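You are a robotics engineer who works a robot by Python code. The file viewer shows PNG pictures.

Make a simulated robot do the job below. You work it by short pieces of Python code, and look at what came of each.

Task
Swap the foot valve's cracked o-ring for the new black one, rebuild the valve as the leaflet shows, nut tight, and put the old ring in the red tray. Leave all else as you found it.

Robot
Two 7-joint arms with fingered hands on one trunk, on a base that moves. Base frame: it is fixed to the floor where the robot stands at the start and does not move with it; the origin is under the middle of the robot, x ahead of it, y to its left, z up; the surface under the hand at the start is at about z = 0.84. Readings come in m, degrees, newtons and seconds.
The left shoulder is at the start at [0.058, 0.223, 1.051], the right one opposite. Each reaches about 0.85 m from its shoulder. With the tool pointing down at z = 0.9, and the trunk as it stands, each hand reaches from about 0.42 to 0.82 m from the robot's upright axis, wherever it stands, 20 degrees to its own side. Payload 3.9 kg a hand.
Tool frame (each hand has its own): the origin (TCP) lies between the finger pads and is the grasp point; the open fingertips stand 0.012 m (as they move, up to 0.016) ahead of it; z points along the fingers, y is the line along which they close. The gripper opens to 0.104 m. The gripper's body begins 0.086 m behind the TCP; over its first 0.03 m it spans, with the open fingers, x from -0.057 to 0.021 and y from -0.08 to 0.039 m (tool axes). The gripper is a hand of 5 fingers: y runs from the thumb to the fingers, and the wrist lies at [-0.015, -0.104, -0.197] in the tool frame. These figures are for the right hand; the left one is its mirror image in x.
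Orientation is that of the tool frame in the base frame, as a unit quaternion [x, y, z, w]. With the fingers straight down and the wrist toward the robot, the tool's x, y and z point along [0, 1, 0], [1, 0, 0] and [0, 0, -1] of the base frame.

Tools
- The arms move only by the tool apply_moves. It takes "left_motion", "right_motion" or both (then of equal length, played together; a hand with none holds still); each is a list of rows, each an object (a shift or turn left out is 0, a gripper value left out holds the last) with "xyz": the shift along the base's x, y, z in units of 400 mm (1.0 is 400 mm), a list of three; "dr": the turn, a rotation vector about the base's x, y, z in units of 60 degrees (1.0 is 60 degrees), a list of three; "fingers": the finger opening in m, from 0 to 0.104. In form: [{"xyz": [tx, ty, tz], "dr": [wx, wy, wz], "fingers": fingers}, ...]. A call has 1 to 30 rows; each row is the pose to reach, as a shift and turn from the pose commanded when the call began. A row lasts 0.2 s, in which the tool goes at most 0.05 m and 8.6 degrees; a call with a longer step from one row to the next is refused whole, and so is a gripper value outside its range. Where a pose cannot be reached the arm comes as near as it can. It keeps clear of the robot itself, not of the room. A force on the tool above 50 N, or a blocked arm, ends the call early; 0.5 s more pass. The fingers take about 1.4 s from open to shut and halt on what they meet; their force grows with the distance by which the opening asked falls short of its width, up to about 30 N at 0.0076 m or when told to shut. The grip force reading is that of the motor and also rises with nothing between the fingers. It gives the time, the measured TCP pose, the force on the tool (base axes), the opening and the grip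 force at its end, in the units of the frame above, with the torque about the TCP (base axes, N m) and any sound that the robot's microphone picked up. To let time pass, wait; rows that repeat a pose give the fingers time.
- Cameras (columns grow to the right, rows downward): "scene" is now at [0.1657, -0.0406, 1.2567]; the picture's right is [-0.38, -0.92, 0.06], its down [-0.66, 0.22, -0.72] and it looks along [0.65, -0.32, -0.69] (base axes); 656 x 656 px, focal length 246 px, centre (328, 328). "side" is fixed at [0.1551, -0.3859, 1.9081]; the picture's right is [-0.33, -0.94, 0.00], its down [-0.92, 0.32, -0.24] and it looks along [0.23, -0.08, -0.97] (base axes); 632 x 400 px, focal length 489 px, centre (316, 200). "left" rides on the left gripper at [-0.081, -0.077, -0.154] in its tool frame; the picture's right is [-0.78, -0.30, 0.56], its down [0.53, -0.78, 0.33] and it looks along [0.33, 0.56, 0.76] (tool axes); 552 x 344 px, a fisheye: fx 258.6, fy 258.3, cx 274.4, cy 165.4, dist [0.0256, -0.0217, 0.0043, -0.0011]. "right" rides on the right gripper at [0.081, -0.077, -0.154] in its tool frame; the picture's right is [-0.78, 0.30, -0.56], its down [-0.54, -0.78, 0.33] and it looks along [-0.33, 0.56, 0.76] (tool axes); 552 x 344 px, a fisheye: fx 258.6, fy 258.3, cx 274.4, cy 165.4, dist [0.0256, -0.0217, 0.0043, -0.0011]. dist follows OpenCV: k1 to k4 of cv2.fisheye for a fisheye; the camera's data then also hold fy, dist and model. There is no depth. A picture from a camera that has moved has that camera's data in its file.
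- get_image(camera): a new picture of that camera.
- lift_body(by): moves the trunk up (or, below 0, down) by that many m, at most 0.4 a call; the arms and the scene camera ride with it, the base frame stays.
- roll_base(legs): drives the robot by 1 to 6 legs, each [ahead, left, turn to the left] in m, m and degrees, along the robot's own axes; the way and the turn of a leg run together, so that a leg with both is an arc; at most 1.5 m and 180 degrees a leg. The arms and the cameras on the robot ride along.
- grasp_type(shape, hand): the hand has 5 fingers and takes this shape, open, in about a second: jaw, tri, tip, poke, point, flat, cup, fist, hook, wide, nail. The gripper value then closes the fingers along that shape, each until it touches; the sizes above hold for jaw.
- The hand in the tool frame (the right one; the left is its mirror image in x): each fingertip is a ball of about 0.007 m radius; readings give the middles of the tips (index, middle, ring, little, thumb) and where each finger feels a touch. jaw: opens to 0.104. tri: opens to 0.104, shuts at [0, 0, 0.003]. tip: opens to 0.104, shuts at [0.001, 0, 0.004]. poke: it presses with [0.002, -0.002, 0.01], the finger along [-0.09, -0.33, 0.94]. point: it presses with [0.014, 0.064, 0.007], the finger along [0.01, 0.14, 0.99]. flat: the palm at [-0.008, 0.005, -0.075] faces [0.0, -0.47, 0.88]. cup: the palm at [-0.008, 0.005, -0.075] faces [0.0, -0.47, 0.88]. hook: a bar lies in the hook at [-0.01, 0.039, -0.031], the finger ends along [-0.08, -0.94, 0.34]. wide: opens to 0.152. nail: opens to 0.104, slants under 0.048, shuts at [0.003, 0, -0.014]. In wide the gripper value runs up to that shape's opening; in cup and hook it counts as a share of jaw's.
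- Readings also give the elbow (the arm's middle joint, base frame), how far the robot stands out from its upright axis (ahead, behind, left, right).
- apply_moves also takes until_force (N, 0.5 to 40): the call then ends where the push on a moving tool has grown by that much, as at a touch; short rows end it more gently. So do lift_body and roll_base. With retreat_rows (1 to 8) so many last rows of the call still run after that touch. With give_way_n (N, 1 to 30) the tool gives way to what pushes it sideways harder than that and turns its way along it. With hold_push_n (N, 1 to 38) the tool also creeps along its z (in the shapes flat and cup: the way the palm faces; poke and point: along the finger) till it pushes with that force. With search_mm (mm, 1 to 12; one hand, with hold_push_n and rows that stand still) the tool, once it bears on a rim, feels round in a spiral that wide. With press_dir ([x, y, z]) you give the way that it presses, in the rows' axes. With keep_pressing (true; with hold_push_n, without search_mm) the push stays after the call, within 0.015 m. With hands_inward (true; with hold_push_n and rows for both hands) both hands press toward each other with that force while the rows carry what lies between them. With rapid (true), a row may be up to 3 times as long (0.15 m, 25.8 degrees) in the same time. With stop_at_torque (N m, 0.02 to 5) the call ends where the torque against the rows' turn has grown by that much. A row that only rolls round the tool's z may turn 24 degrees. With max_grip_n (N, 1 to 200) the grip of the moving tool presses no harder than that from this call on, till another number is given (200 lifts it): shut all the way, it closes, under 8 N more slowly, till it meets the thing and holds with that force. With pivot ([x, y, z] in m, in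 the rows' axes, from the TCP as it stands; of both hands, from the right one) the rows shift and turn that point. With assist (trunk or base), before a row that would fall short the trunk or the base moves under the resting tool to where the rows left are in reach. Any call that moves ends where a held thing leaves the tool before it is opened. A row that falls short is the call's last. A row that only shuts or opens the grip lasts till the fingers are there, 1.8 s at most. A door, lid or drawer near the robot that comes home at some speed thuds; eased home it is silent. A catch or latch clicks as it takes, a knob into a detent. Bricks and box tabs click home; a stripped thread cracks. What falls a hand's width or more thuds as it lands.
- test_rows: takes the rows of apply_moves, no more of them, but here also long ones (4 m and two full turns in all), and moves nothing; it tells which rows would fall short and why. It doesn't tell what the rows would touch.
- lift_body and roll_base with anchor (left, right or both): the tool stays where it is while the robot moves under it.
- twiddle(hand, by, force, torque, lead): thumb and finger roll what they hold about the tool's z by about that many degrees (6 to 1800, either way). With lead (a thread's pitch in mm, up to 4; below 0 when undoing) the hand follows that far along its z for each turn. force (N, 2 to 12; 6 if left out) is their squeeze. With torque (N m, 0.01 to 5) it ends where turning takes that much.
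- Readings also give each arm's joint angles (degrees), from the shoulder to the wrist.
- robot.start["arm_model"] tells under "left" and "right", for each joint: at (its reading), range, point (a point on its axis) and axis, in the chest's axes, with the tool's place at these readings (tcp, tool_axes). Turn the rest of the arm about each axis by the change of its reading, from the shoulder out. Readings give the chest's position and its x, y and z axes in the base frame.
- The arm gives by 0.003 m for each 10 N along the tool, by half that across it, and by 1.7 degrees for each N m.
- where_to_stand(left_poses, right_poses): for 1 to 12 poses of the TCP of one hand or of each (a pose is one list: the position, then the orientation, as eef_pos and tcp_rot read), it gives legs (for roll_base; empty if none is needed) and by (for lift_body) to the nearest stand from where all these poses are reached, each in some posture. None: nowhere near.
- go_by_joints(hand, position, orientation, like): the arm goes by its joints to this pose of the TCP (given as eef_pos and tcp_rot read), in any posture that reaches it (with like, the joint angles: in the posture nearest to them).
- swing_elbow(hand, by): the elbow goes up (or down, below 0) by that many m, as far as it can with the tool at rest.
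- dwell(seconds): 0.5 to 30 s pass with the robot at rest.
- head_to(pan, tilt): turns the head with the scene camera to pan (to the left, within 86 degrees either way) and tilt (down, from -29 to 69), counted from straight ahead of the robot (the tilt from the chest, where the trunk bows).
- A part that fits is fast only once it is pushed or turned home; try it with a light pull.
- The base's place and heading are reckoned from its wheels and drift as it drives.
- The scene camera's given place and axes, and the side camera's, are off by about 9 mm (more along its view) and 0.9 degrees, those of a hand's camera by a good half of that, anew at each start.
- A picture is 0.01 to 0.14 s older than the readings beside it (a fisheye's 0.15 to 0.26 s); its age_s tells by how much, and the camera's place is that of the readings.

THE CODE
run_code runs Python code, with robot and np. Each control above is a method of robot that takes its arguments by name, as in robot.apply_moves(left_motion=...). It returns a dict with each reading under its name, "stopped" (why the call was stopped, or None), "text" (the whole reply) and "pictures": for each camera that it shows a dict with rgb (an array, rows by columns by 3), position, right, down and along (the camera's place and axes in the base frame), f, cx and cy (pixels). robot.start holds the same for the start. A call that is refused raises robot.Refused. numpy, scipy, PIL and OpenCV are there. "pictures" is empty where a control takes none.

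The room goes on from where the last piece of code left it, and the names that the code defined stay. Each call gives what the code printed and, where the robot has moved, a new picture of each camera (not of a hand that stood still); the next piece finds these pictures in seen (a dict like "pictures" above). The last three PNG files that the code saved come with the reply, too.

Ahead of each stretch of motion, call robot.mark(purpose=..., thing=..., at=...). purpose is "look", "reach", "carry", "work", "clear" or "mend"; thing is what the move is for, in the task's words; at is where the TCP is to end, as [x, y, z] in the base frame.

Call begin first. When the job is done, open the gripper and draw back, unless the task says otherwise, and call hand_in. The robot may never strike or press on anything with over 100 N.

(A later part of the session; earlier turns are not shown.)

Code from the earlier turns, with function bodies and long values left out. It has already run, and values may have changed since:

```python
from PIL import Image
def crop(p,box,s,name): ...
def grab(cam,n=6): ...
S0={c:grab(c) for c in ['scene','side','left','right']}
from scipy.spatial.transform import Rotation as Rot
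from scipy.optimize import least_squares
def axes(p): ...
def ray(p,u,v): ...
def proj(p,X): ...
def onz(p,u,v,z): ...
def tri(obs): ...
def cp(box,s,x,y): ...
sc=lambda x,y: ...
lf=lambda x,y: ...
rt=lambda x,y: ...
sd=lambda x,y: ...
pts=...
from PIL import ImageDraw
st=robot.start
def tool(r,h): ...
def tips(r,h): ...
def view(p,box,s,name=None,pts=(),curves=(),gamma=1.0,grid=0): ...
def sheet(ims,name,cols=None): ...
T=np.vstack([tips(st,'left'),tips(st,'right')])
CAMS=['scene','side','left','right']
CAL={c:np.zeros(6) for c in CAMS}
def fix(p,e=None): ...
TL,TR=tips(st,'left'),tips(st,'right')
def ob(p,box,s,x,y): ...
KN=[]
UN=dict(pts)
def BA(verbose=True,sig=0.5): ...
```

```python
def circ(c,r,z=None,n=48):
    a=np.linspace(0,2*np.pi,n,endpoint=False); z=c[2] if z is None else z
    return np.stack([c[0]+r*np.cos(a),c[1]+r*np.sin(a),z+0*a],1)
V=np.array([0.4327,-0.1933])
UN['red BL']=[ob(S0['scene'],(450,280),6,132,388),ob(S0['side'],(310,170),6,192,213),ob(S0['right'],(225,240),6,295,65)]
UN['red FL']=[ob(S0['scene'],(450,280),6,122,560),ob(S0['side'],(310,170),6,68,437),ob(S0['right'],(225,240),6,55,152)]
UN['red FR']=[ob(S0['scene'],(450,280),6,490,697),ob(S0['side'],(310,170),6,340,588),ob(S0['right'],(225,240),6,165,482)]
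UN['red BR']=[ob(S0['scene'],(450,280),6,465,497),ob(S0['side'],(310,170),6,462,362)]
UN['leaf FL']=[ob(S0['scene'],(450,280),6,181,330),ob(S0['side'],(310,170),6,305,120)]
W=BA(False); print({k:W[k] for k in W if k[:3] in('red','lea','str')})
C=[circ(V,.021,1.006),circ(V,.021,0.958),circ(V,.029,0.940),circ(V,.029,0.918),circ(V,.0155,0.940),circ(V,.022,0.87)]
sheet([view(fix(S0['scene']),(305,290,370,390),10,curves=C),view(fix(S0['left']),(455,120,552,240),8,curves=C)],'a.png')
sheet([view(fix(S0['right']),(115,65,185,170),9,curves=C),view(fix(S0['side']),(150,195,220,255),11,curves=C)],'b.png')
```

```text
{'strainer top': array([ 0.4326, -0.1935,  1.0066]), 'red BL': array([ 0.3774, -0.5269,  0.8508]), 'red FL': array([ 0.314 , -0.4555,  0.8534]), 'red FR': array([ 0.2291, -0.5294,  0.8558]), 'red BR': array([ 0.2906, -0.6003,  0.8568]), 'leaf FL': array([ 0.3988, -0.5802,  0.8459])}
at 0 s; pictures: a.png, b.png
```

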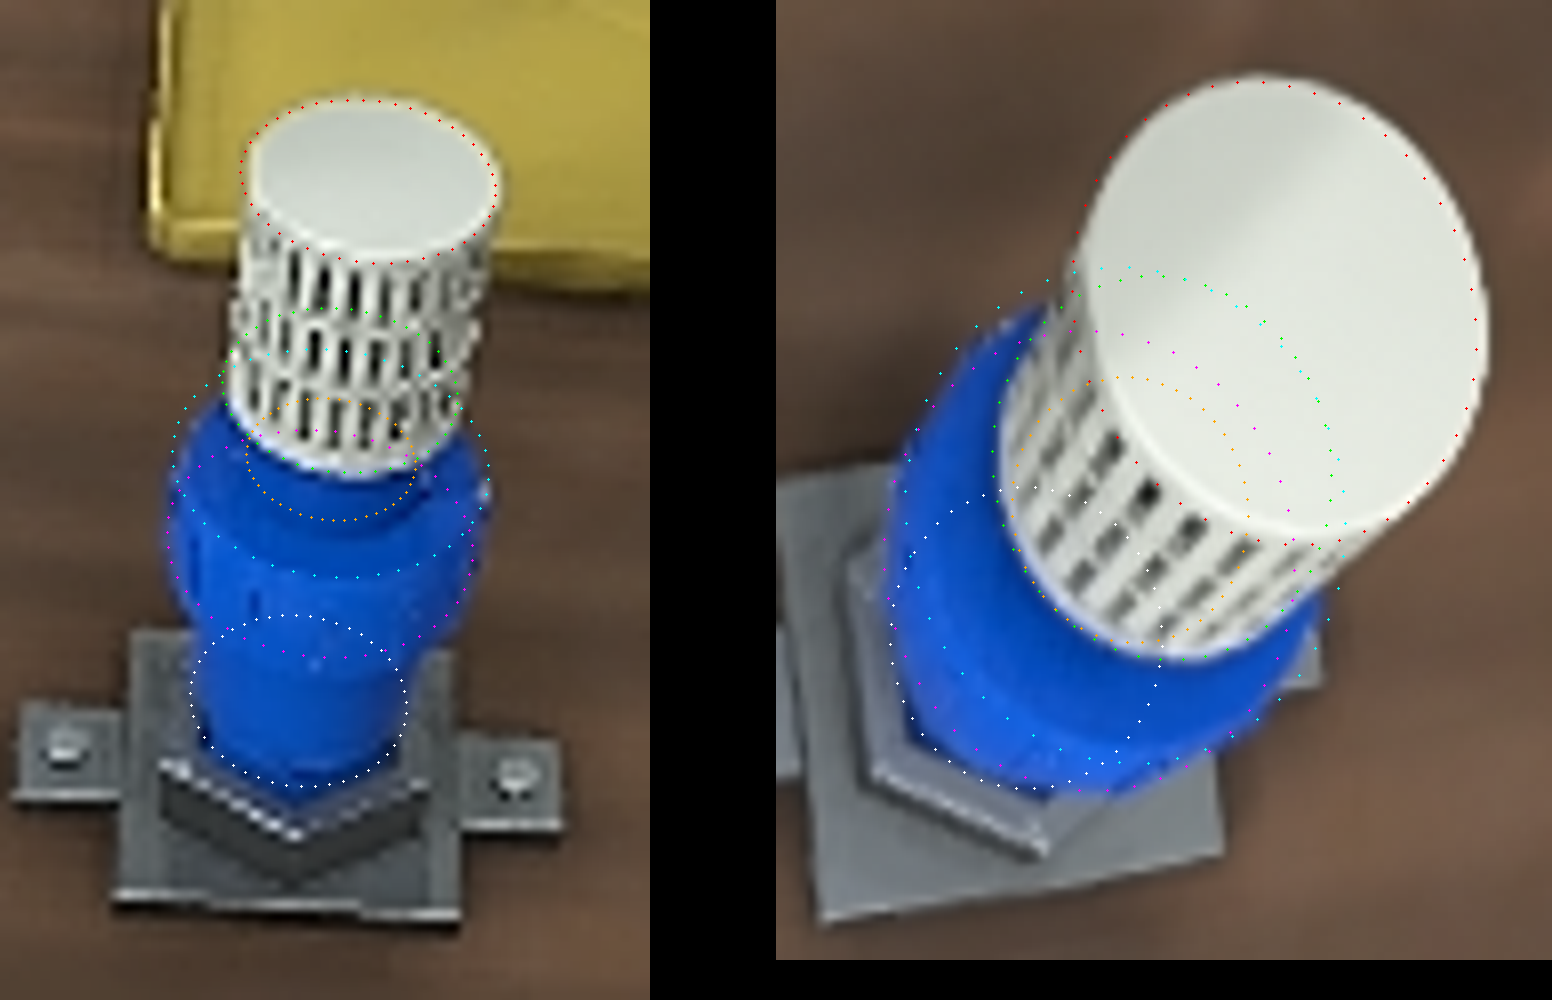

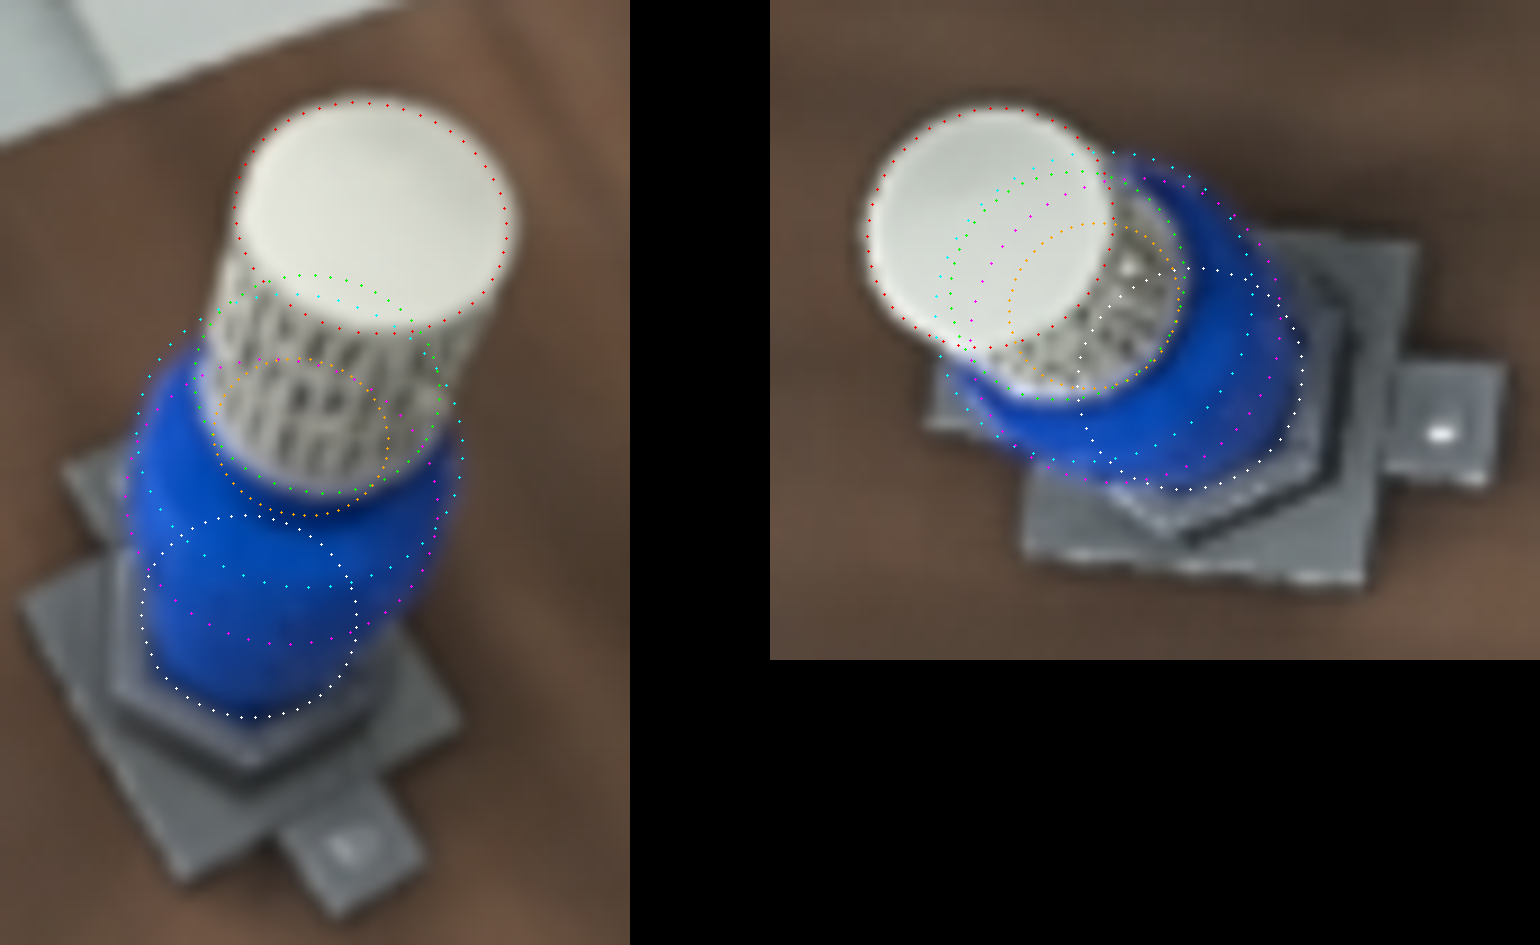

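```python
R0=np.array([[0,1,0],[1,0,0],[0,0,-1.]])
def RY(yaw,tilt=0): return Rot.from_euler('z',yaw,degrees=True).as_matrix()@R0@Rot.from_euler('x',tilt,degrees=True).as_matrix()
last=st
CMD={h:tool(st,h) for h in('left','right')}
def row(h,p,R,f=None):
    p0,Rc=CMD[h]
    d={'xyz':((np.array(p)-p0)/.4).tolist(),'dr':(Rot.from_matrix(R@Rc.T).as_rotvec(degrees=True)/60).tolist()}
    if f is not None: d['fingers']=float(f)
    return d
def test(h,poses):
    r=robot.test_rows(**{h+'_motion':[row(h,p,R) for p,R in poses]}); return r['text']
for yaw in(-30,0,30,60):
    print(yaw,test('right',[([*V,1.05],RY(yaw)),([*V,.985],RY(yaw)),([*V,.925],RY(yaw))]))
print(test('right',[([*V,1.05],RY(20)),([*V,.925],RY(20))]+[([*V,.925],RY(y)) for y in range(30,180,10)]))
print(test('right',[([*V,1.05],RY(20)),([*V,.925],RY(20))]+[([*V,.925],RY(y)) for y in range(10,-130,-10)]))
```

```text
-30 every row is in reach
right fingertips at the last pose, as now bent (base frame): [[0.485, -0.216, 0.923], [0.477, -0.231, 0.922], [0.469, -0.246, 0.926], [0.459, -0.258, 0.945], [0.38, -0.163, 0.924]]
0 every row is in reach
right fingertips at the last pose, as now bent (base frame): [[0.49, -0.186, 0.923], [0.491, -0.203, 0.922], [0.491, -0.22, 0.926], [0.489, -0.235, 0.945], [0.373, -0.192, 0.924]]
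30 every row is in reach
right fingertips at the last pose, as now bent (base frame): [[0.479, -0.158, 0.923], [0.488, -0.172, 0.922], [0.497, -0.187, 0.926], [0.502, -0.201, 0.945], [0.38, -0.222, 0.924]]
60 right hand would fall short: row 1, 2, 3 (row 1: joint 1, 7 at its end (1 is at the shoulder); short by 0.037 m and 11.0 degrees; another posture of the arm reaches the last pose; with assist the robot looks for a place from which the rows are in reach)
right fingertips at the last pose, as now bent (base frame): [[0.455, -0.139, 0.923], [0.471, -0.147, 0.922], [0.485, -0.155, 0.926], [0.497, -0.164, 0.945], [0.402, -0.243, 0.924]]
right hand would fall short: row 6, 7, 8, 9, 10, 11, 12, 13, 14, 15, 16, 17 (row 6: joint 7 at its end (1 is at the shoulder); short by 0.0 m and 11.0 degrees; another posture of the arm reaches the last pose; with assist the robot looks for a place from which the rows are in reach)
right fingertips at the last pose, as now bent (base frame): [[0.373, -0.188, 0.923], [0.375, -0.171, 0.922], [0.378, -0.154, 0.926], [0.383, -0.14, 0.945], [0.49, -0.202, 0.924]]
right hand would fall short: row 13, 14, 15, 16 (row 13: joint 2, 6 at its end (1 is at the shoulder); short by 0.003 m and 11.0 degrees; another posture of the arm reaches the last pose; with assist the robot looks for a place from which the rows are in reach)
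right fingertips at the last pose, as now bent (base frame): [[0.408, -0.245, 0.923], [0.393, -0.238, 0.922], [0.378, -0.229, 0.926], [0.366, -0.22, 0.945], [0.461, -0.141, 0.924]]
at 0 s; pictures: scene, side
```

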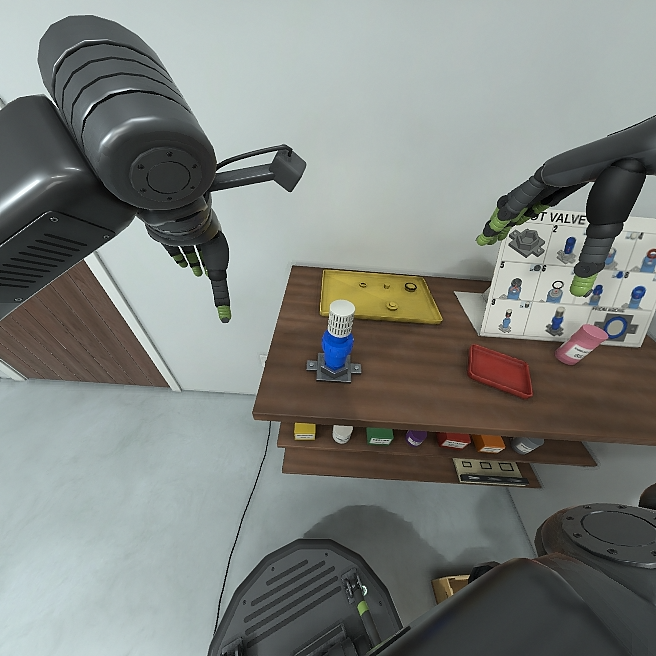

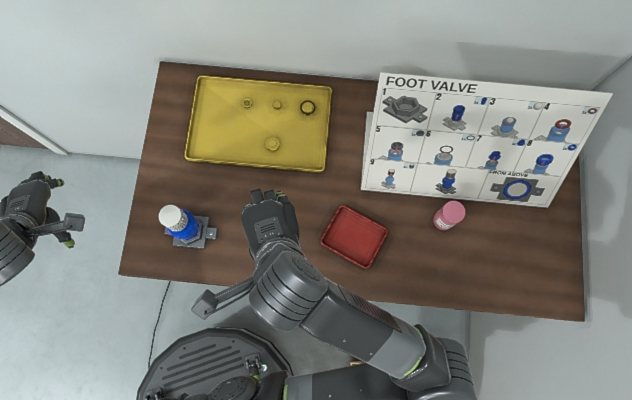

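```python
for yaw in(-90,-60,-30,0):
    print('L',yaw,test('left',[([0.47,-0.09,1.05],RY(yaw/2)),([*V,1.05],RY(yaw)),([*V,.985],RY(yaw))]).split('\n')[0])
for nm,p in [('ring',[.6265,-.531]),('red',[.303,-.528]),('trayA',[.615,-.295]),('trayB',[.585,-.36]),('trayC',[.70,-.335]),('trayD',[.525,-.485])]:
    for yaw in(-30,0,20):
        print(nm,yaw,test('right',[([*V,1.05],RY(0)),([*V,.95],RY(0)),([*p,.95],RY(yaw)),([*p,.855],RY(yaw))]).split('\n')[0])
AM=st['arm_model']
def fk(h,q,r=None):
    r=r or last; m=AM[h]; Rr=np.eye(3); t=np.zeros(3); P=[]
    for i in range(7):
        pt=np.array(m['point'][i]); ax=np.array(m['axis'][i]); P.append(Rr@pt+t)
        Ri=Rot.from_rotvec(ax/np.linalg.norm(ax)*np.radians(q[i]-m['at'][i])).as_matrix()
        t=t+Rr@(pt-Ri@pt); Rr=Rr@Ri
    C=np.array(r['chest axes']).T; c=np.array(r['chest position'])
    return c+C@(Rr@np.array(m['tcp'])+t), C@Rr@np.array(m['tool_axes']).T, [c+C@p for p in P]
print(fk('right',st['right_joint angles']))
print(fk('left',st['left_joint angles']))
```

```text
L -90 every row is in reach
L -60 every row is in reach
L -30 every row is in reach
L 0 every row is in reach
ring -30 every row is in reach
ring 0 right hand would fall short: row 3, 4 (row 3: joint 7 at its end (1 is at the shoulder); short by 0.055 m and 0.0 degrees; another posture of the arm reaches the last pose; with assist the robot looks for a place from which the rows are in reach)
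ring 20 right hand would fall short: row 3, 4 (row 3: joint 7 at its end (1 is at the shoulder); short by 0.141 m and 7.0 degrees; another posture of the arm reaches the last pose; with assist the robot looks for a place from which the rows are in reach)
red -30 every row is in reach
red 0 right hand would fall short: row 3, 4 (row 3: joint 7 at its end (1 is at the shoulder); short by 0.039 m and 0.0 degrees; another posture of the arm reaches the last pose; with assist the robot looks for a place from which the rows are in reach)
red 20 right hand would fall short: row 3, 4 (row 3: joint 7 at its end (1 is at the shoulder); short by 0.112 m and 6.0 degrees; another posture of the arm reaches the last pose; with assist the robot looks for a place from which the rows are in reach)
trayA -30 every row is in reach
trayA 0 every row is in reach
trayA 20 every row is in reach
trayB -30 every row is in reach
trayB 0 every row is in reach
trayB 20 right hand would fall short: row 3, 4 (row 3: joint 7 at its end (1 is at the shoulder); short by 0.01 m and 1.0 degrees; another posture of the arm reaches the last pose; with assist the robot looks for a place from which the rows are in reach)
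trayC -30 every row is in reach
trayC 0 every row is in reach
trayC 20 right hand would fall short: row 3, 4 (row 3: joint 1, 7 at its end (1 is at the shoulder); short by 0.044 m and 3.0 degrees; another posture of the arm reaches the last pose; with assist the robot looks for a place from which the rows are in reach)
trayD -30 every row is in reach
trayD 0 every row is in reach
trayD 20 right hand would fall short: row 3, 4 (row 3: joint 7 at its end (1 is at the shoulder); short by 0.079 m and 5.0 degrees; another posture of the arm reaches the last pose; with assist the robot looks for a place from which the rows are in reach)
(array([ 0.3026, -0.354 ,  1.1396]), array([[-0.0002,  1.    , -0.0005],
       [ 1.    ,  0.0003, -0.0026],
       [-0.0026, -0.0005, -1.    ]]), [array([ 0.0563, -0.1532,  1.0513]), array([ 0.0563, -0.2227,  1.0513]), array([ 0.0414, -0.3162,  1.0778]), array([ 0.0184, -0.5316,  1.1556]), array([ 0.0782, -0.4897,  1.2222]), array([ 0.1983, -0.3685,  1.337 ]), array([ 0.2313, -0.3686,  1.2931])])
(array([ 0.4892, -0.0159,  1.0392]), array([[ 0.001 ,  1.    , -0.0001],
       [ 1.    , -0.001 ,  0.0009],
       [ 0.0009, -0.0001, -1.    ]]), [array([0.0563, 0.1539, 1.0512]), array([0.0563, 0.2234, 1.0513]), array([0.153 , 0.2398, 1.058 ]), array([0.3806, 0.261 , 1.0841]), array([0.3954, 0.1776, 1.1349]), array([ 0.3848, -0.0009,  1.2365]), array([ 0.4179, -0.001 ,  1.1926])])
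at 0 s; pictures: scene, side
```

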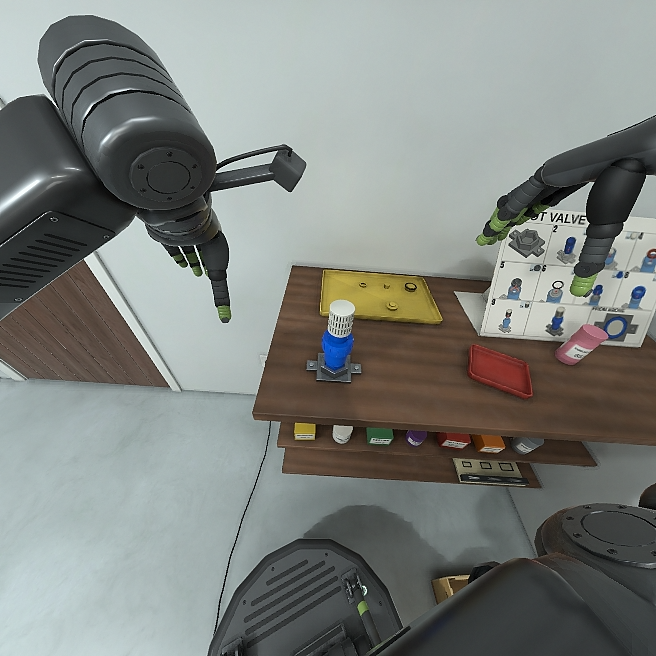

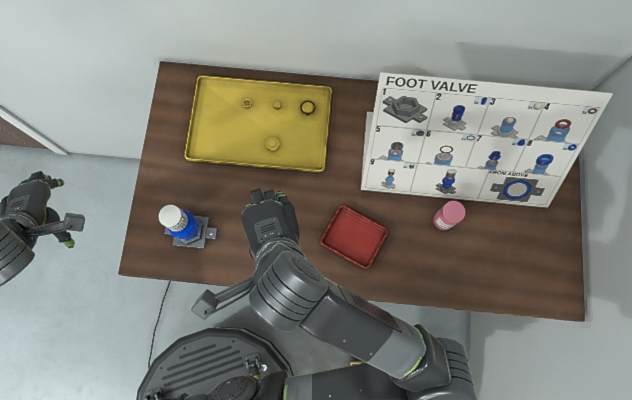

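```python
from scipy.spatial.transform import Slerp
LOG=[]
def yaw_of(R): return np.degrees(np.arctan2(R[1,1],R[0,1]))
def rep(r,h):
    global last
    last=r; LOG.append({k:v for k,v in r.items() if k!='pictures'})
    for hh in ([h] if isinstance(h,str) else h):
        p,R=tool(r,hh)
        print(hh,'t',r['time'],'p',p,'yaw %.1f'%yaw_of(R),'z',R[:,2],'F',r[hh+'_ft_force'],'T',r[hh+'_wrist_torque'],'w',r[hh+'_grip_width'],'g',r[hh+'_grip_force'],'stop',r['stopped'])
    extra=[l for l in r['text'].split('\n') if not any(l.startswith(k) for k in('time','left_eef','left_tcp','left_ft','left_wrist','left_grip','left_shape','left_fingertips','left_joint','left_elbow','right_eef','right_tcp','right_ft','right_wrist','right_grip','right_shape','right_fingertips','right_joint','right_elbow','trunk','robot x','stands','chest','head'))]
    if extra: print('  ',extra)
    return r
def path(h,wps,v=0.035,w=7.0,blend=0.03,nmin=2):
    # wps: list of (p,R); corners rounded, eased timing; returns poses
    P=[CMD[h][0]]+[np.array(p,float) for p,_ in wps]; Rs=Rot.from_matrix([CMD[h][1]]+[R for _,R in wps])
    L=[max(np.linalg.norm(P[i+1]-P[i]),np.degrees((Rs[i+1]*Rs[i].inv()).magnitude())*v/w,1e-6) for i in range(len(P)-1)]
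    s=np.concatenate([[0],np.cumsum(L)]); sl=Slerp(s,Rs); P=np.array(P)
    def at(u):
        b=min(blend,u,s[-1]-u); us=np.clip(u+np.linspace(-b,b,15),0,s[-1])
        return np.array([np.interp(us,s,P[:,k]).mean() for k in range(3)]),sl(us).mean().as_matrix()
    n=max(nmin,int(np.ceil(s[-1]/v*1.3)))
    t=np.arange(1,n+1)/n; e=t-0.3*np.sin(2*np.pi*t)/(2*np.pi)
    return [at(min(u,1)*s[-1]) for u in e]
def rows_of(h,poses,f=None,f0=None):
    n=len(poses); out=[]
    for i,(p,R) in enumerate(poses):
        ff=None
        if f is not None: ff=f if f0 is None else f0+(f-f0)*min(1,(i+1)/max(1,n*0.7))
        out.append(row(h,p,R,ff))
    return out
def sync(h,r=None):
    CMD[h]=tool(r or last,h)
def play(h,poses,f=None,f0=None,**kw):
    r=robot.apply_moves(**{h+'_motion':rows_of(h,poses,f,f0)},**kw); rep(r,h)
    if r['stopped'] or any(k in kw for k in('hold_push_n','give_way_n')): sync(h)
    else: CMD[h]=(np.array(poses[-1][0]),poses[-1][1])
    return r
def go(h,wps,f=None,f0=None,v=0.035,w=7.0,blend=0.03,nmin=2,**kw):
    return play(h,path(h,wps,v,w,blend,nmin),f,f0,**kw)
robot.mark(purpose='reach',thing='strainer',at=[*V.tolist(),0.988])
r=rep(robot.grasp_type(shape='tri',hand='left'),'left'); print(r['left_fingertips'])
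YL=-60
r=go('left',[([0.455,-0.125,1.05],RY(YL*.65)),([*V,1.05],RY(YL)),([*V,1.025],RY(YL))],f=0.07,f0=0.104)
print(r['left_fingertips'],r['left_joint angles'],r['chest position'])
```

```text
left t 0.9 p [ 0.4921 -0.0172  1.0382] yaw 0.0 z [-0.0014  0.0014 -1.    ] F [-0.7, 0.5, 0.4] T [0.02, -0.03, -0.01] w 0.1021 g 0.0 stop None
[[-0.0089, 0.0578, 0.0025], [0.0094, 0.0588, 0.0033], [0.025, -0.0065, -0.0507], [0.0365, -0.0088, -0.0554], [0.0002, -0.06, 0.0023]]
left t 4.7 p [ 0.4309 -0.1932  1.0245] yaw -59.7 z [-0.0058 -0.0016 -1.    ] F [0.2, -0.4, -0.1] T [-0.02, -0.02, -0.02] w 0.0713 g 0.0 stop None
   ["left joints allow a turn about the tool's z of: [80.0, -70.0]"]
[[-0.0076, 0.0428, 0.0037], [0.0085, 0.0417, 0.0034], [0.0254, -0.0076, -0.0559], [0.036, -0.0074, -0.0623], [-0.0006, -0.0424, 0.0028]] [112.2, -1.5, -72.5, 85.4, 83.3, -75.4, 30.5] [0.0178, -0.0021, 1.057]
at 5 s; pictures: scene, left, side
```

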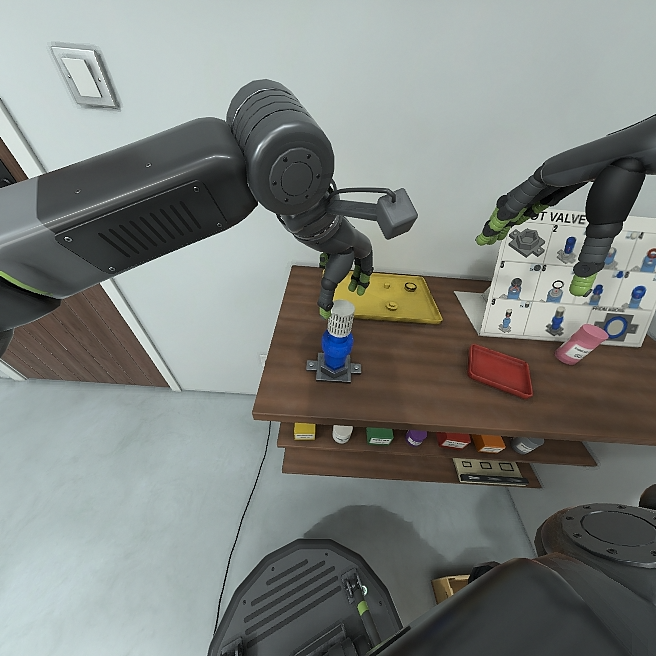

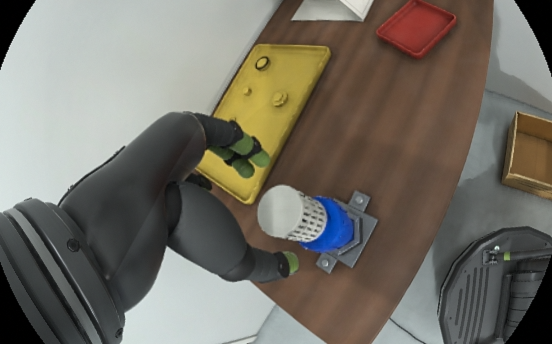

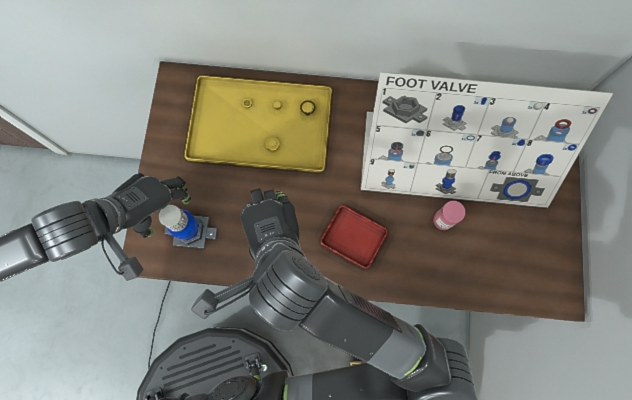

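```python
def G(cam,n=4):
    p=grab(cam,n); p['cam']=cam; return p
S1={c:G(c) for c in CAMS}; r1=last
T=tips(last,'left')
C=[circ(V,.021,1.0066),circ(V,.021,0.957),circ(V,.028,0.939),circ(V,.028,0.913)]
PW=[W[k] for k in W]
view(fix(S1['left']),(210,120,390,290),7,'a.png',pts=list(T)+PW,curves=C)
sheet([view(fix(S1['left']),(230,35,340,125),7,pts=PW),view(fix(S1['left']),(370,0,465,65),7,pts=PW)],'b.png')
sheet([view(fix(S1['scene']),(305,260,385,345),9,pts=T,curves=C[:1]),view(fix(S1['right']),(100,10,220,130),7,pts=T,curves=C[:1])],'c.png')
```

```text
at 5 s; pictures: a.png, b.png, c.png
```

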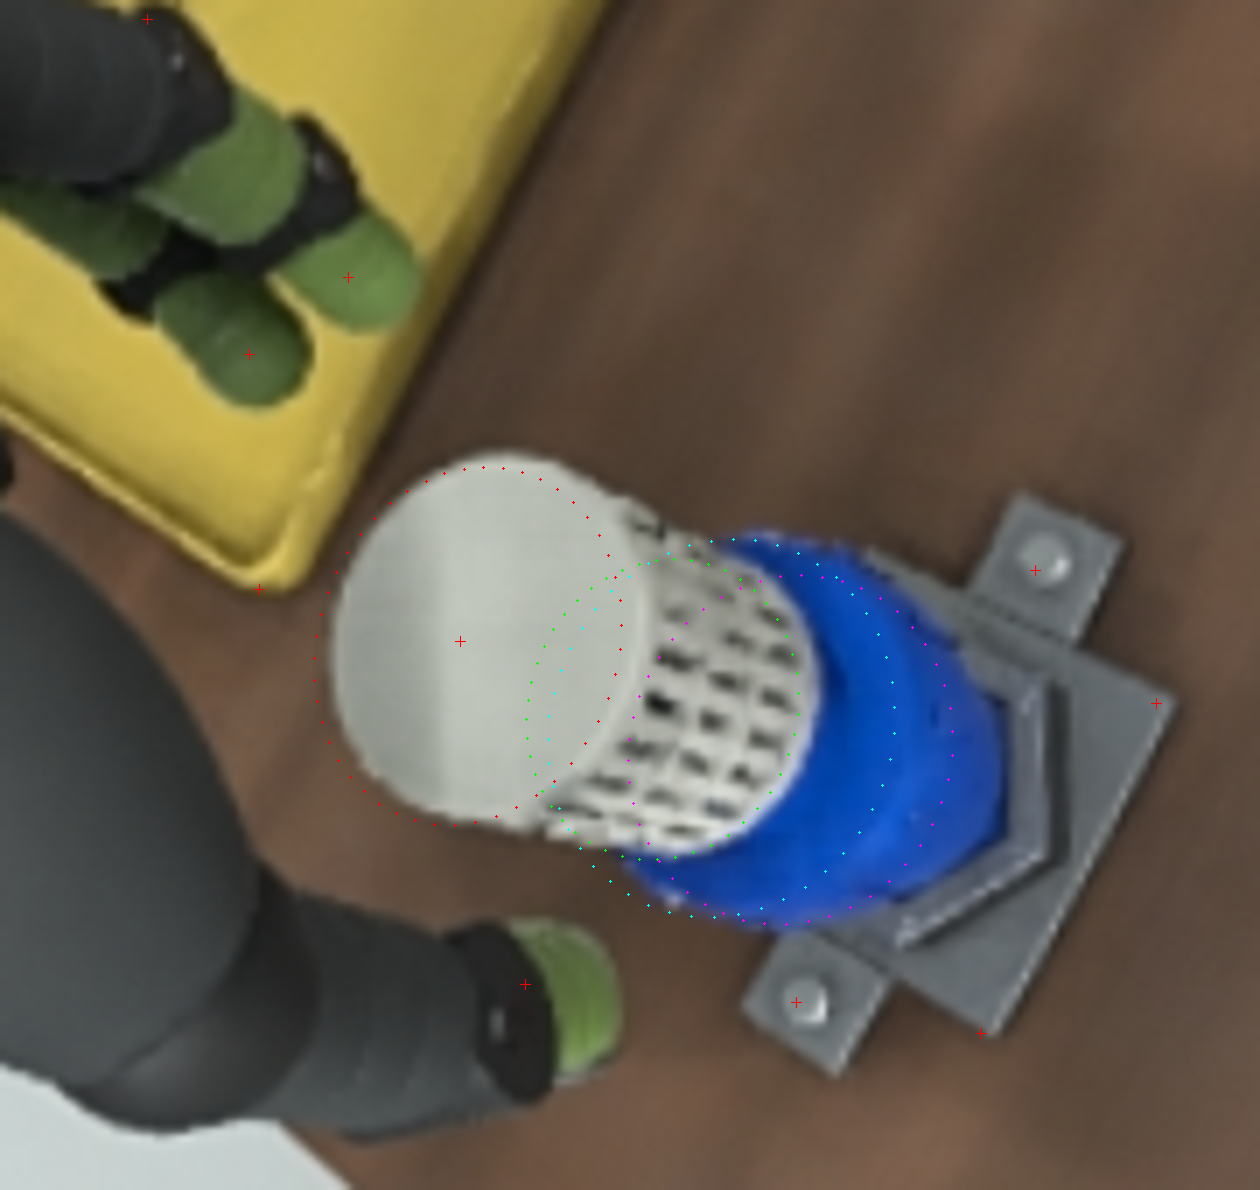

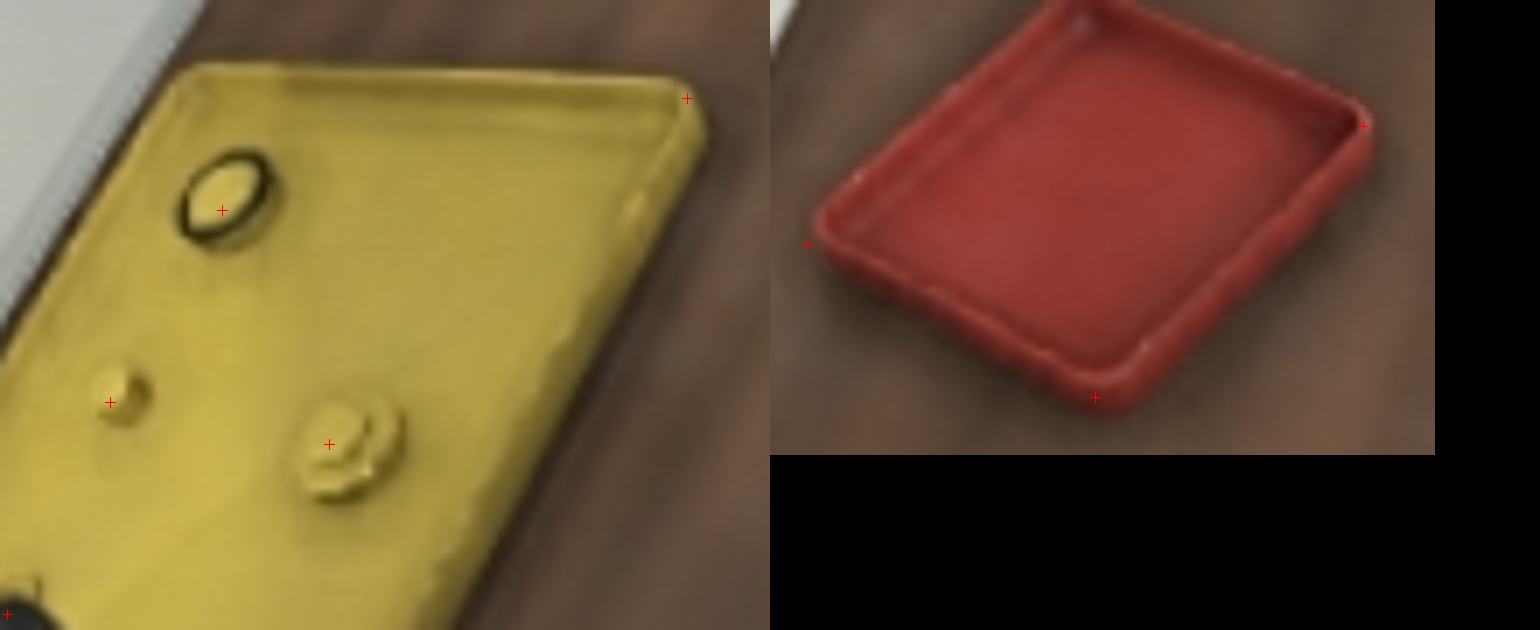

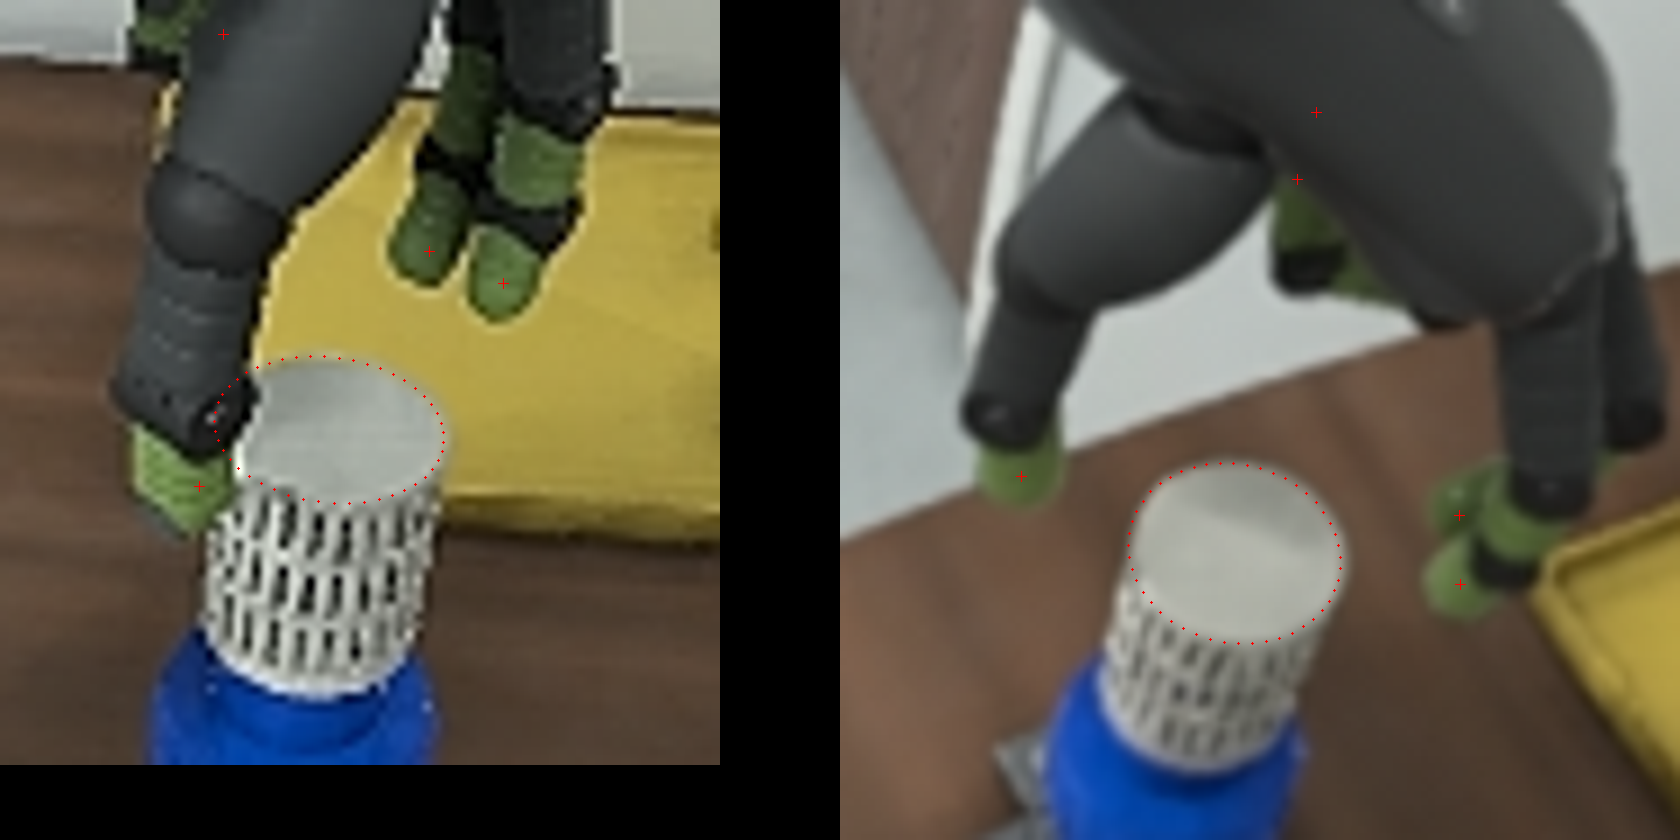

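```python
la=lambda x,y:ob(S1['left'],(210,120),7,x,y)
for k,xy in {'strainer top':(487,638),'bolt R':(1043,563),'bolt L':(803,1000),'plate FR':(1172,702),'plate FL':(992,1035),'tray FL':(265,572)}.items(): UN[k].append(la(*xy))
lb=lambda x,y:ob(S1['left'],(230,35),7,x,y)
for k,xy in {'ring':(224,196),'peg':(115,390),'step':(338,432),'tray FR':(690,88)}.items(): UN[k].append(lb(*xy))
lc=lambda x,y:ob(S1['left'],(370,0),7,x-770,y)
for k,xy in {'red BL':(817,225),'red FL':(1103,378),'red FR':(1365,115)}.items(): UN[k].append(lc(*xy))
KN+= [(T[0],la(362,274),1.0),(T[1],la(254,350),1.0),(T[0],ob(S1['scene'],(305,260),9,500,287),.7),(T[1],ob(S1['scene'],(305,260),9,420,252),.7),
 (T[0],ob(S1['right'],(100,10),7,1458-840,583),.7),(T[1],ob(S1['right'],(100,10),7,1460-840,512),.7),(T[4],ob(S1['right'],(100,10),7,1018-840,470),1)]
W=BA()
```

```text
scene [-0.0017  0.0011 -0.0107] [-0.6068  0.3436 -0.0522]
side [ 0.0008  0.0009 -0.0015] [0.2651 0.189  0.1211]
left [ 0.0047 -0.0002 -0.0015] [-1.1341  0.5481  0.1364]
right [ 0.0008 -0.0053 -0.0055] [-0.237  -0.5936 -0.2894]
scene [-0.5  0.4];scene [-0.2 -0.9];scene [ 0.1 -0.5];scene [ 0.9 -0.3];scene [-0.6 -0. ];scene [ 0.3 -0.3];scene [0.6 0.6];scene [-1.6 -0.3];left [ 1.9 -0.5];left [ 1.7 -1.1];left [ 1.7 -1. ];left [1.6 0.4];left [-0.4 -0.9];right [-0.6 -0.5];right [-1.5  0.2];right [-0.4  0.5];right [ 1.8 -3.4];side [-0.4  0.8];side [-0.2  0.5];right [-0.7  0.2];left [-0.8 -0.3];left [0.3 0.1];scene [ 0.3 -0.7];scene [ 0.9 -0.4];right [ 0.6 -0.3];right [-0.  -0.1];right [0.7 0.6];
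strainer top [ 0.4325 -0.1937  1.0048] [[-0.5, 1.0], [0.4, -0.0], [-0.2, 0.4], [0.3, 0.0], [-0.9, 0.1]]
bolt L [ 0.4514 -0.1495  0.8489] [[-0.2, -0.2], [-0.1, -0.0], [0.2, -0.1]]
bolt R [ 0.4105 -0.2348  0.851 ] [[-0.1, 0.1], [0.0, -0.4], [0.2, 0.1], [0.1, -0.1]]
plate FL [ 0.4146 -0.1474  0.8452] [[-0.2, 0.2], [-0.0, -0.1], [-0.9, -0.3], [-0.1, -0.2], [0.1, -0.9]]
plate FR [ 0.3858 -0.21    0.8477] [[-0.2, 0.2], [-0.0, 0.2], [-0.2, 0.1], [-0.2, 0.2], [-0.5, -0.7]]
cup [ 0.6865 -0.4024  0.842 ] [[0.1, -0.0], [0.1, 0.0], [-0.2, -0.2], [0.1, -0.1]]
peg [ 0.6562 -0.4683  0.8479] [[0.1, -0.1], [0.1, -0.1], [-0.2, 0.2], [0.2, 0.0], [-0.3, 0.4]]
step [ 0.5665 -0.4275  0.8524] [[0.3, 0.4], [0.3, 0.2], [0.1, -0.3], [0.2, -0.1], [-0.5, 0.2]]
ring [ 0.6246 -0.5329  0.8506] [[0.1, -0.2], [0.1, 0.1], [-0.0, 0.2]]
tray FL [ 0.5985 -0.2295  0.8496] [[0.3, -0.0], [0.6, 0.2], [0.1, -0.6], [0.3, -1.0], [0.1, 1.2]]
tray FR [ 0.4655 -0.5145  0.8554] [[0.1, 0.2], [-0.0, 0.4], [-0.6, -0.8], [0.1, -0.1]]
tray BL [ 0.7868 -0.3129  0.8477] [[-0.2, 0.3], [-0.3, -0.7], [0.1, 0.8], [-0.1, 0.3]]
red BL [ 0.3742 -0.5264  0.8526] [[0.5, 0.1], [-0.2, 0.4], [0.4, 0.1], [-0.4, 0.5]]
red FL [ 0.3115 -0.4551  0.8556] [[0.6, 0.0], [-0.3, -0.2], [0.3, 0.1], [0.0, 0.5]]
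red FR [ 0.227  -0.5295  0.8563] [[-0.5, -0.4], [0.2, -0.1], [0.0, 0.3], [0.5, -0.0]]
red BR [ 0.288  -0.6002  0.8574] [[-0.2, -0.3], [0.2, 0.4]]
leaf FL [ 0.3963 -0.5804  0.8458] [[0.1, 0.1], [-0.1, -0.1]]
at 5 s; pictures: none, as the robot has not moved
```

```python
V=np.array([0.4325,-0.1935])
r=go('left',[([V[0]+.0008,V[1]-.0002,0.988],RY(YL))],f=0.056,f0=0.07,v=0.015)
r=play('left',[CMD['left']],f=0.0,max_grip_n=14)
print(r['text'])
```

```text
left t 5.8 p [ 0.4348 -0.191   0.9876] yaw -59.6 z [-0.0058 -0.0016 -1.    ] F [0.1, 0.4, -0.2] T [0.0, -0.02, 0.03] w 0.0564 g 0.1 stop None
   ["left joints allow a turn about the tool's z of: [80.0, -80.0]"]
left t 7.1 p [ 0.4347 -0.191   0.9878] yaw -59.6 z [-0.0058 -0.0016 -1.    ] F [-0.2, -0.8, 0.2] T [-0.02, 0.02, 0.02] w 0.035 g 13.8 stop None
   ['left_mean force: [0.24, -0.07, 0.01]', 'left_touch: [[-0.0077, 0.0203, 0.0037], [0.0059, 0.0182, 0.004], -, -, [-0.0013, -0.0219, 0.0034]]', 'right_mean force: [-0.15, -0.04, 0.01]', "left joints allow a turn about the tool's z of: [80.0, -80.0]"]
time: 7.1
left_eef_pos: [0.4347, -0.191, 0.9878]
left_tcp_rot: [0.965, 0.262, -0.003, 0.0]
left_ft_force: [-0.2, -0.8, 0.2]
left_mean force: [0.24, -0.07, 0.01]
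left_wrist_torque: [-0.02, 0.02, 0.02]
left_grip_width: 0.035
left_grip_force: 13.8
left_shape: tri
left_fingertips: [[-0.0088, 0.0231, 0.0038], [0.0086, 0.0231, 0.0035], [0.0252, -0.007, -0.0581], [0.0358, -0.0081, -0.0644], [0.0, -0.0276, 0.0033]]
left_touch: [[-0.0077, 0.0203, 0.0037], [0.0059, 0.0182, 0.004], -, -, [-0.0013, -0.0219, 0.0034]]
left_joint angles: [109.7, -0.3, -76.0, 88.6, 80.7, -72.0, 32.5]
left_elbow: [0.3808, 0.2011, 1.1124]
right_eef_pos: [0.3054, -0.3563, 1.1359]
right_tcp_rot: [0.707, 0.707, 0.0, -0.001]
right_ft_force: [-0.5, -0.6, 0.0]
right_mean force: [-0.15, -0.04, 0.01]
right_wrist_torque: [0.03, 0.02, 0.01]
right_grip_width: 0.1037
right_grip_force: 0.0
right_shape: jaw
right_fingertips: [[0.0064, 0.058, 0.0025], [-0.0108, 0.0589, 0.0043], [-0.0278, 0.0587, -0.0003], [-0.0433, 0.0566, -0.0194], [-0.0001, -0.0583, 0.0025]]
right_joint angles: [38.8, 108.4, 25.8, 119.6, -65.5, 95.4, -143.9]
right_elbow: [0.0189, -0.5322, 1.1536]
left joints allow a turn about the tool's z of: [80.0, -80.0]
trunk travel left (down, up): [-0.175, 0.216]
robot x, y, heading: [0.0007, 0.001, 0.1]
stands out: [0.499, 0.425, 0.278, 0.611]
chest position: [0.0204, -0.0024, 1.0542]
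chest axes: [[0.9853, 0.0004, -0.1706], [0.0, 1.0, 0.0024], [0.1706, -0.0024, 0.9853]]
head pan, tilt: [-22.9, 34.9]
at 7 s; pictures: scene, left, side
```

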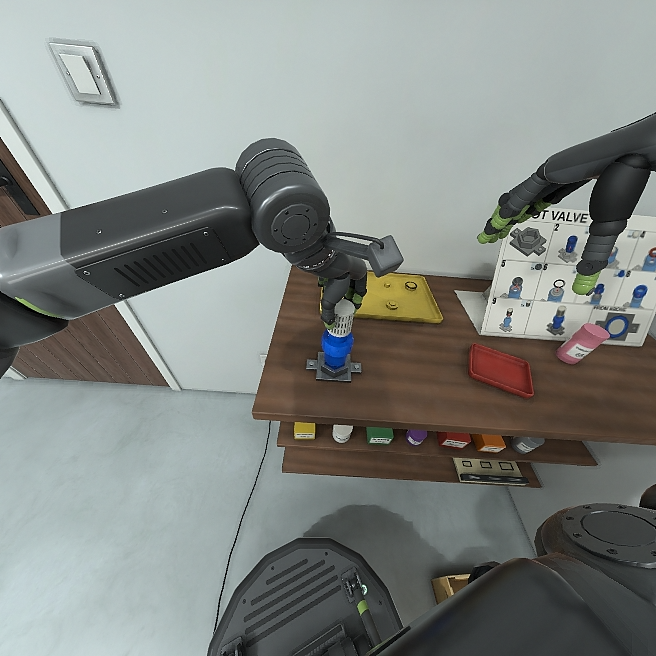

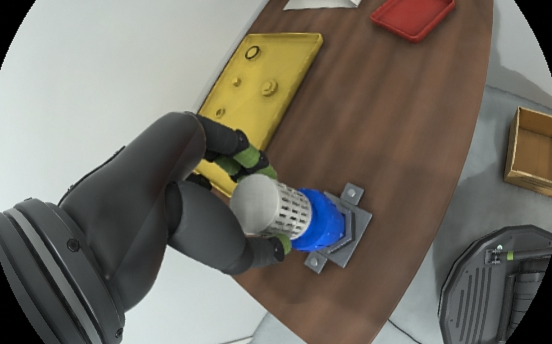

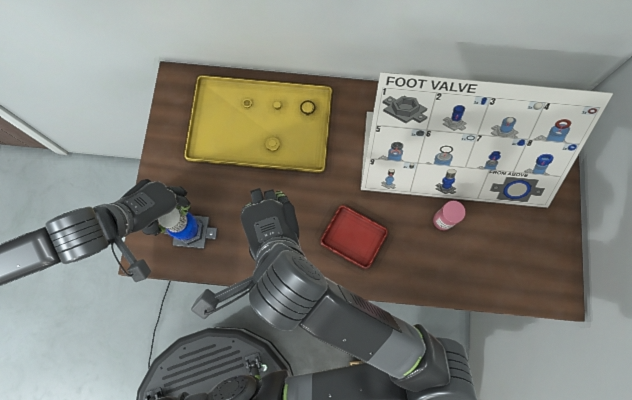

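```python
S2={c:G(c) for c in CAMS}; r2=last
T=tips(last,'left'); PW=[W[k] for k in W]
C=[circ(V,.021,1.005),circ(V,.021,0.956),circ(V,.028,0.938),circ(V,.028,0.912)]
view(fix(S2['left']),(210,130,390,290),6,'a.png',pts=list(T)+PW,curves=C)
sheet([view(fix(S2['scene']),(300,285,380,390),8,pts=list(T)+PW,curves=C),view(fix(S2['right']),(100,50,200,170),7,pts=list(T)+PW,curves=C)],'b.png')
robot.mark(purpose='work',thing='strainer',at=[*V.tolist(),0.996])
p,R=CMD['left']
r=play('left',[(p+[0,0,.002*k],R) for k in(1,2,3,4,4,4)],until_force=6)
S3={c:G(c) for c in CAMS}
sheet([view(fix(S3['scene']),(300,285,380,390),8,curves=C),view(fix(S3['right']),(100,50,200,170),7,curves=C)],'c.png')
```

```text
left t 8.5 p [ 0.4325 -0.1926  0.9969] yaw -59.7 z [-0.0058 -0.0016 -1.    ] F [-0.2, 0.1, -2.1] T [0.02, 0.0, 0.01] w 0.0343 g 14.0 stop None
   ['left_mean force: [-0.12, 0.24, -2.1]', 'left_touch: [[-0.0085, 0.0192, 0.0041], [0.0069, 0.0167, 0.0043], -, -, [-0.0013, -0.0212, 0.0035]]', 'right_mean force: [-0.1, -0.19, 0.22]', "left joints allow a turn about the tool's z of: [80.0, -70.0]"]
at 9 s; pictures: scene, left, side, a.png, b.png, c.png
```

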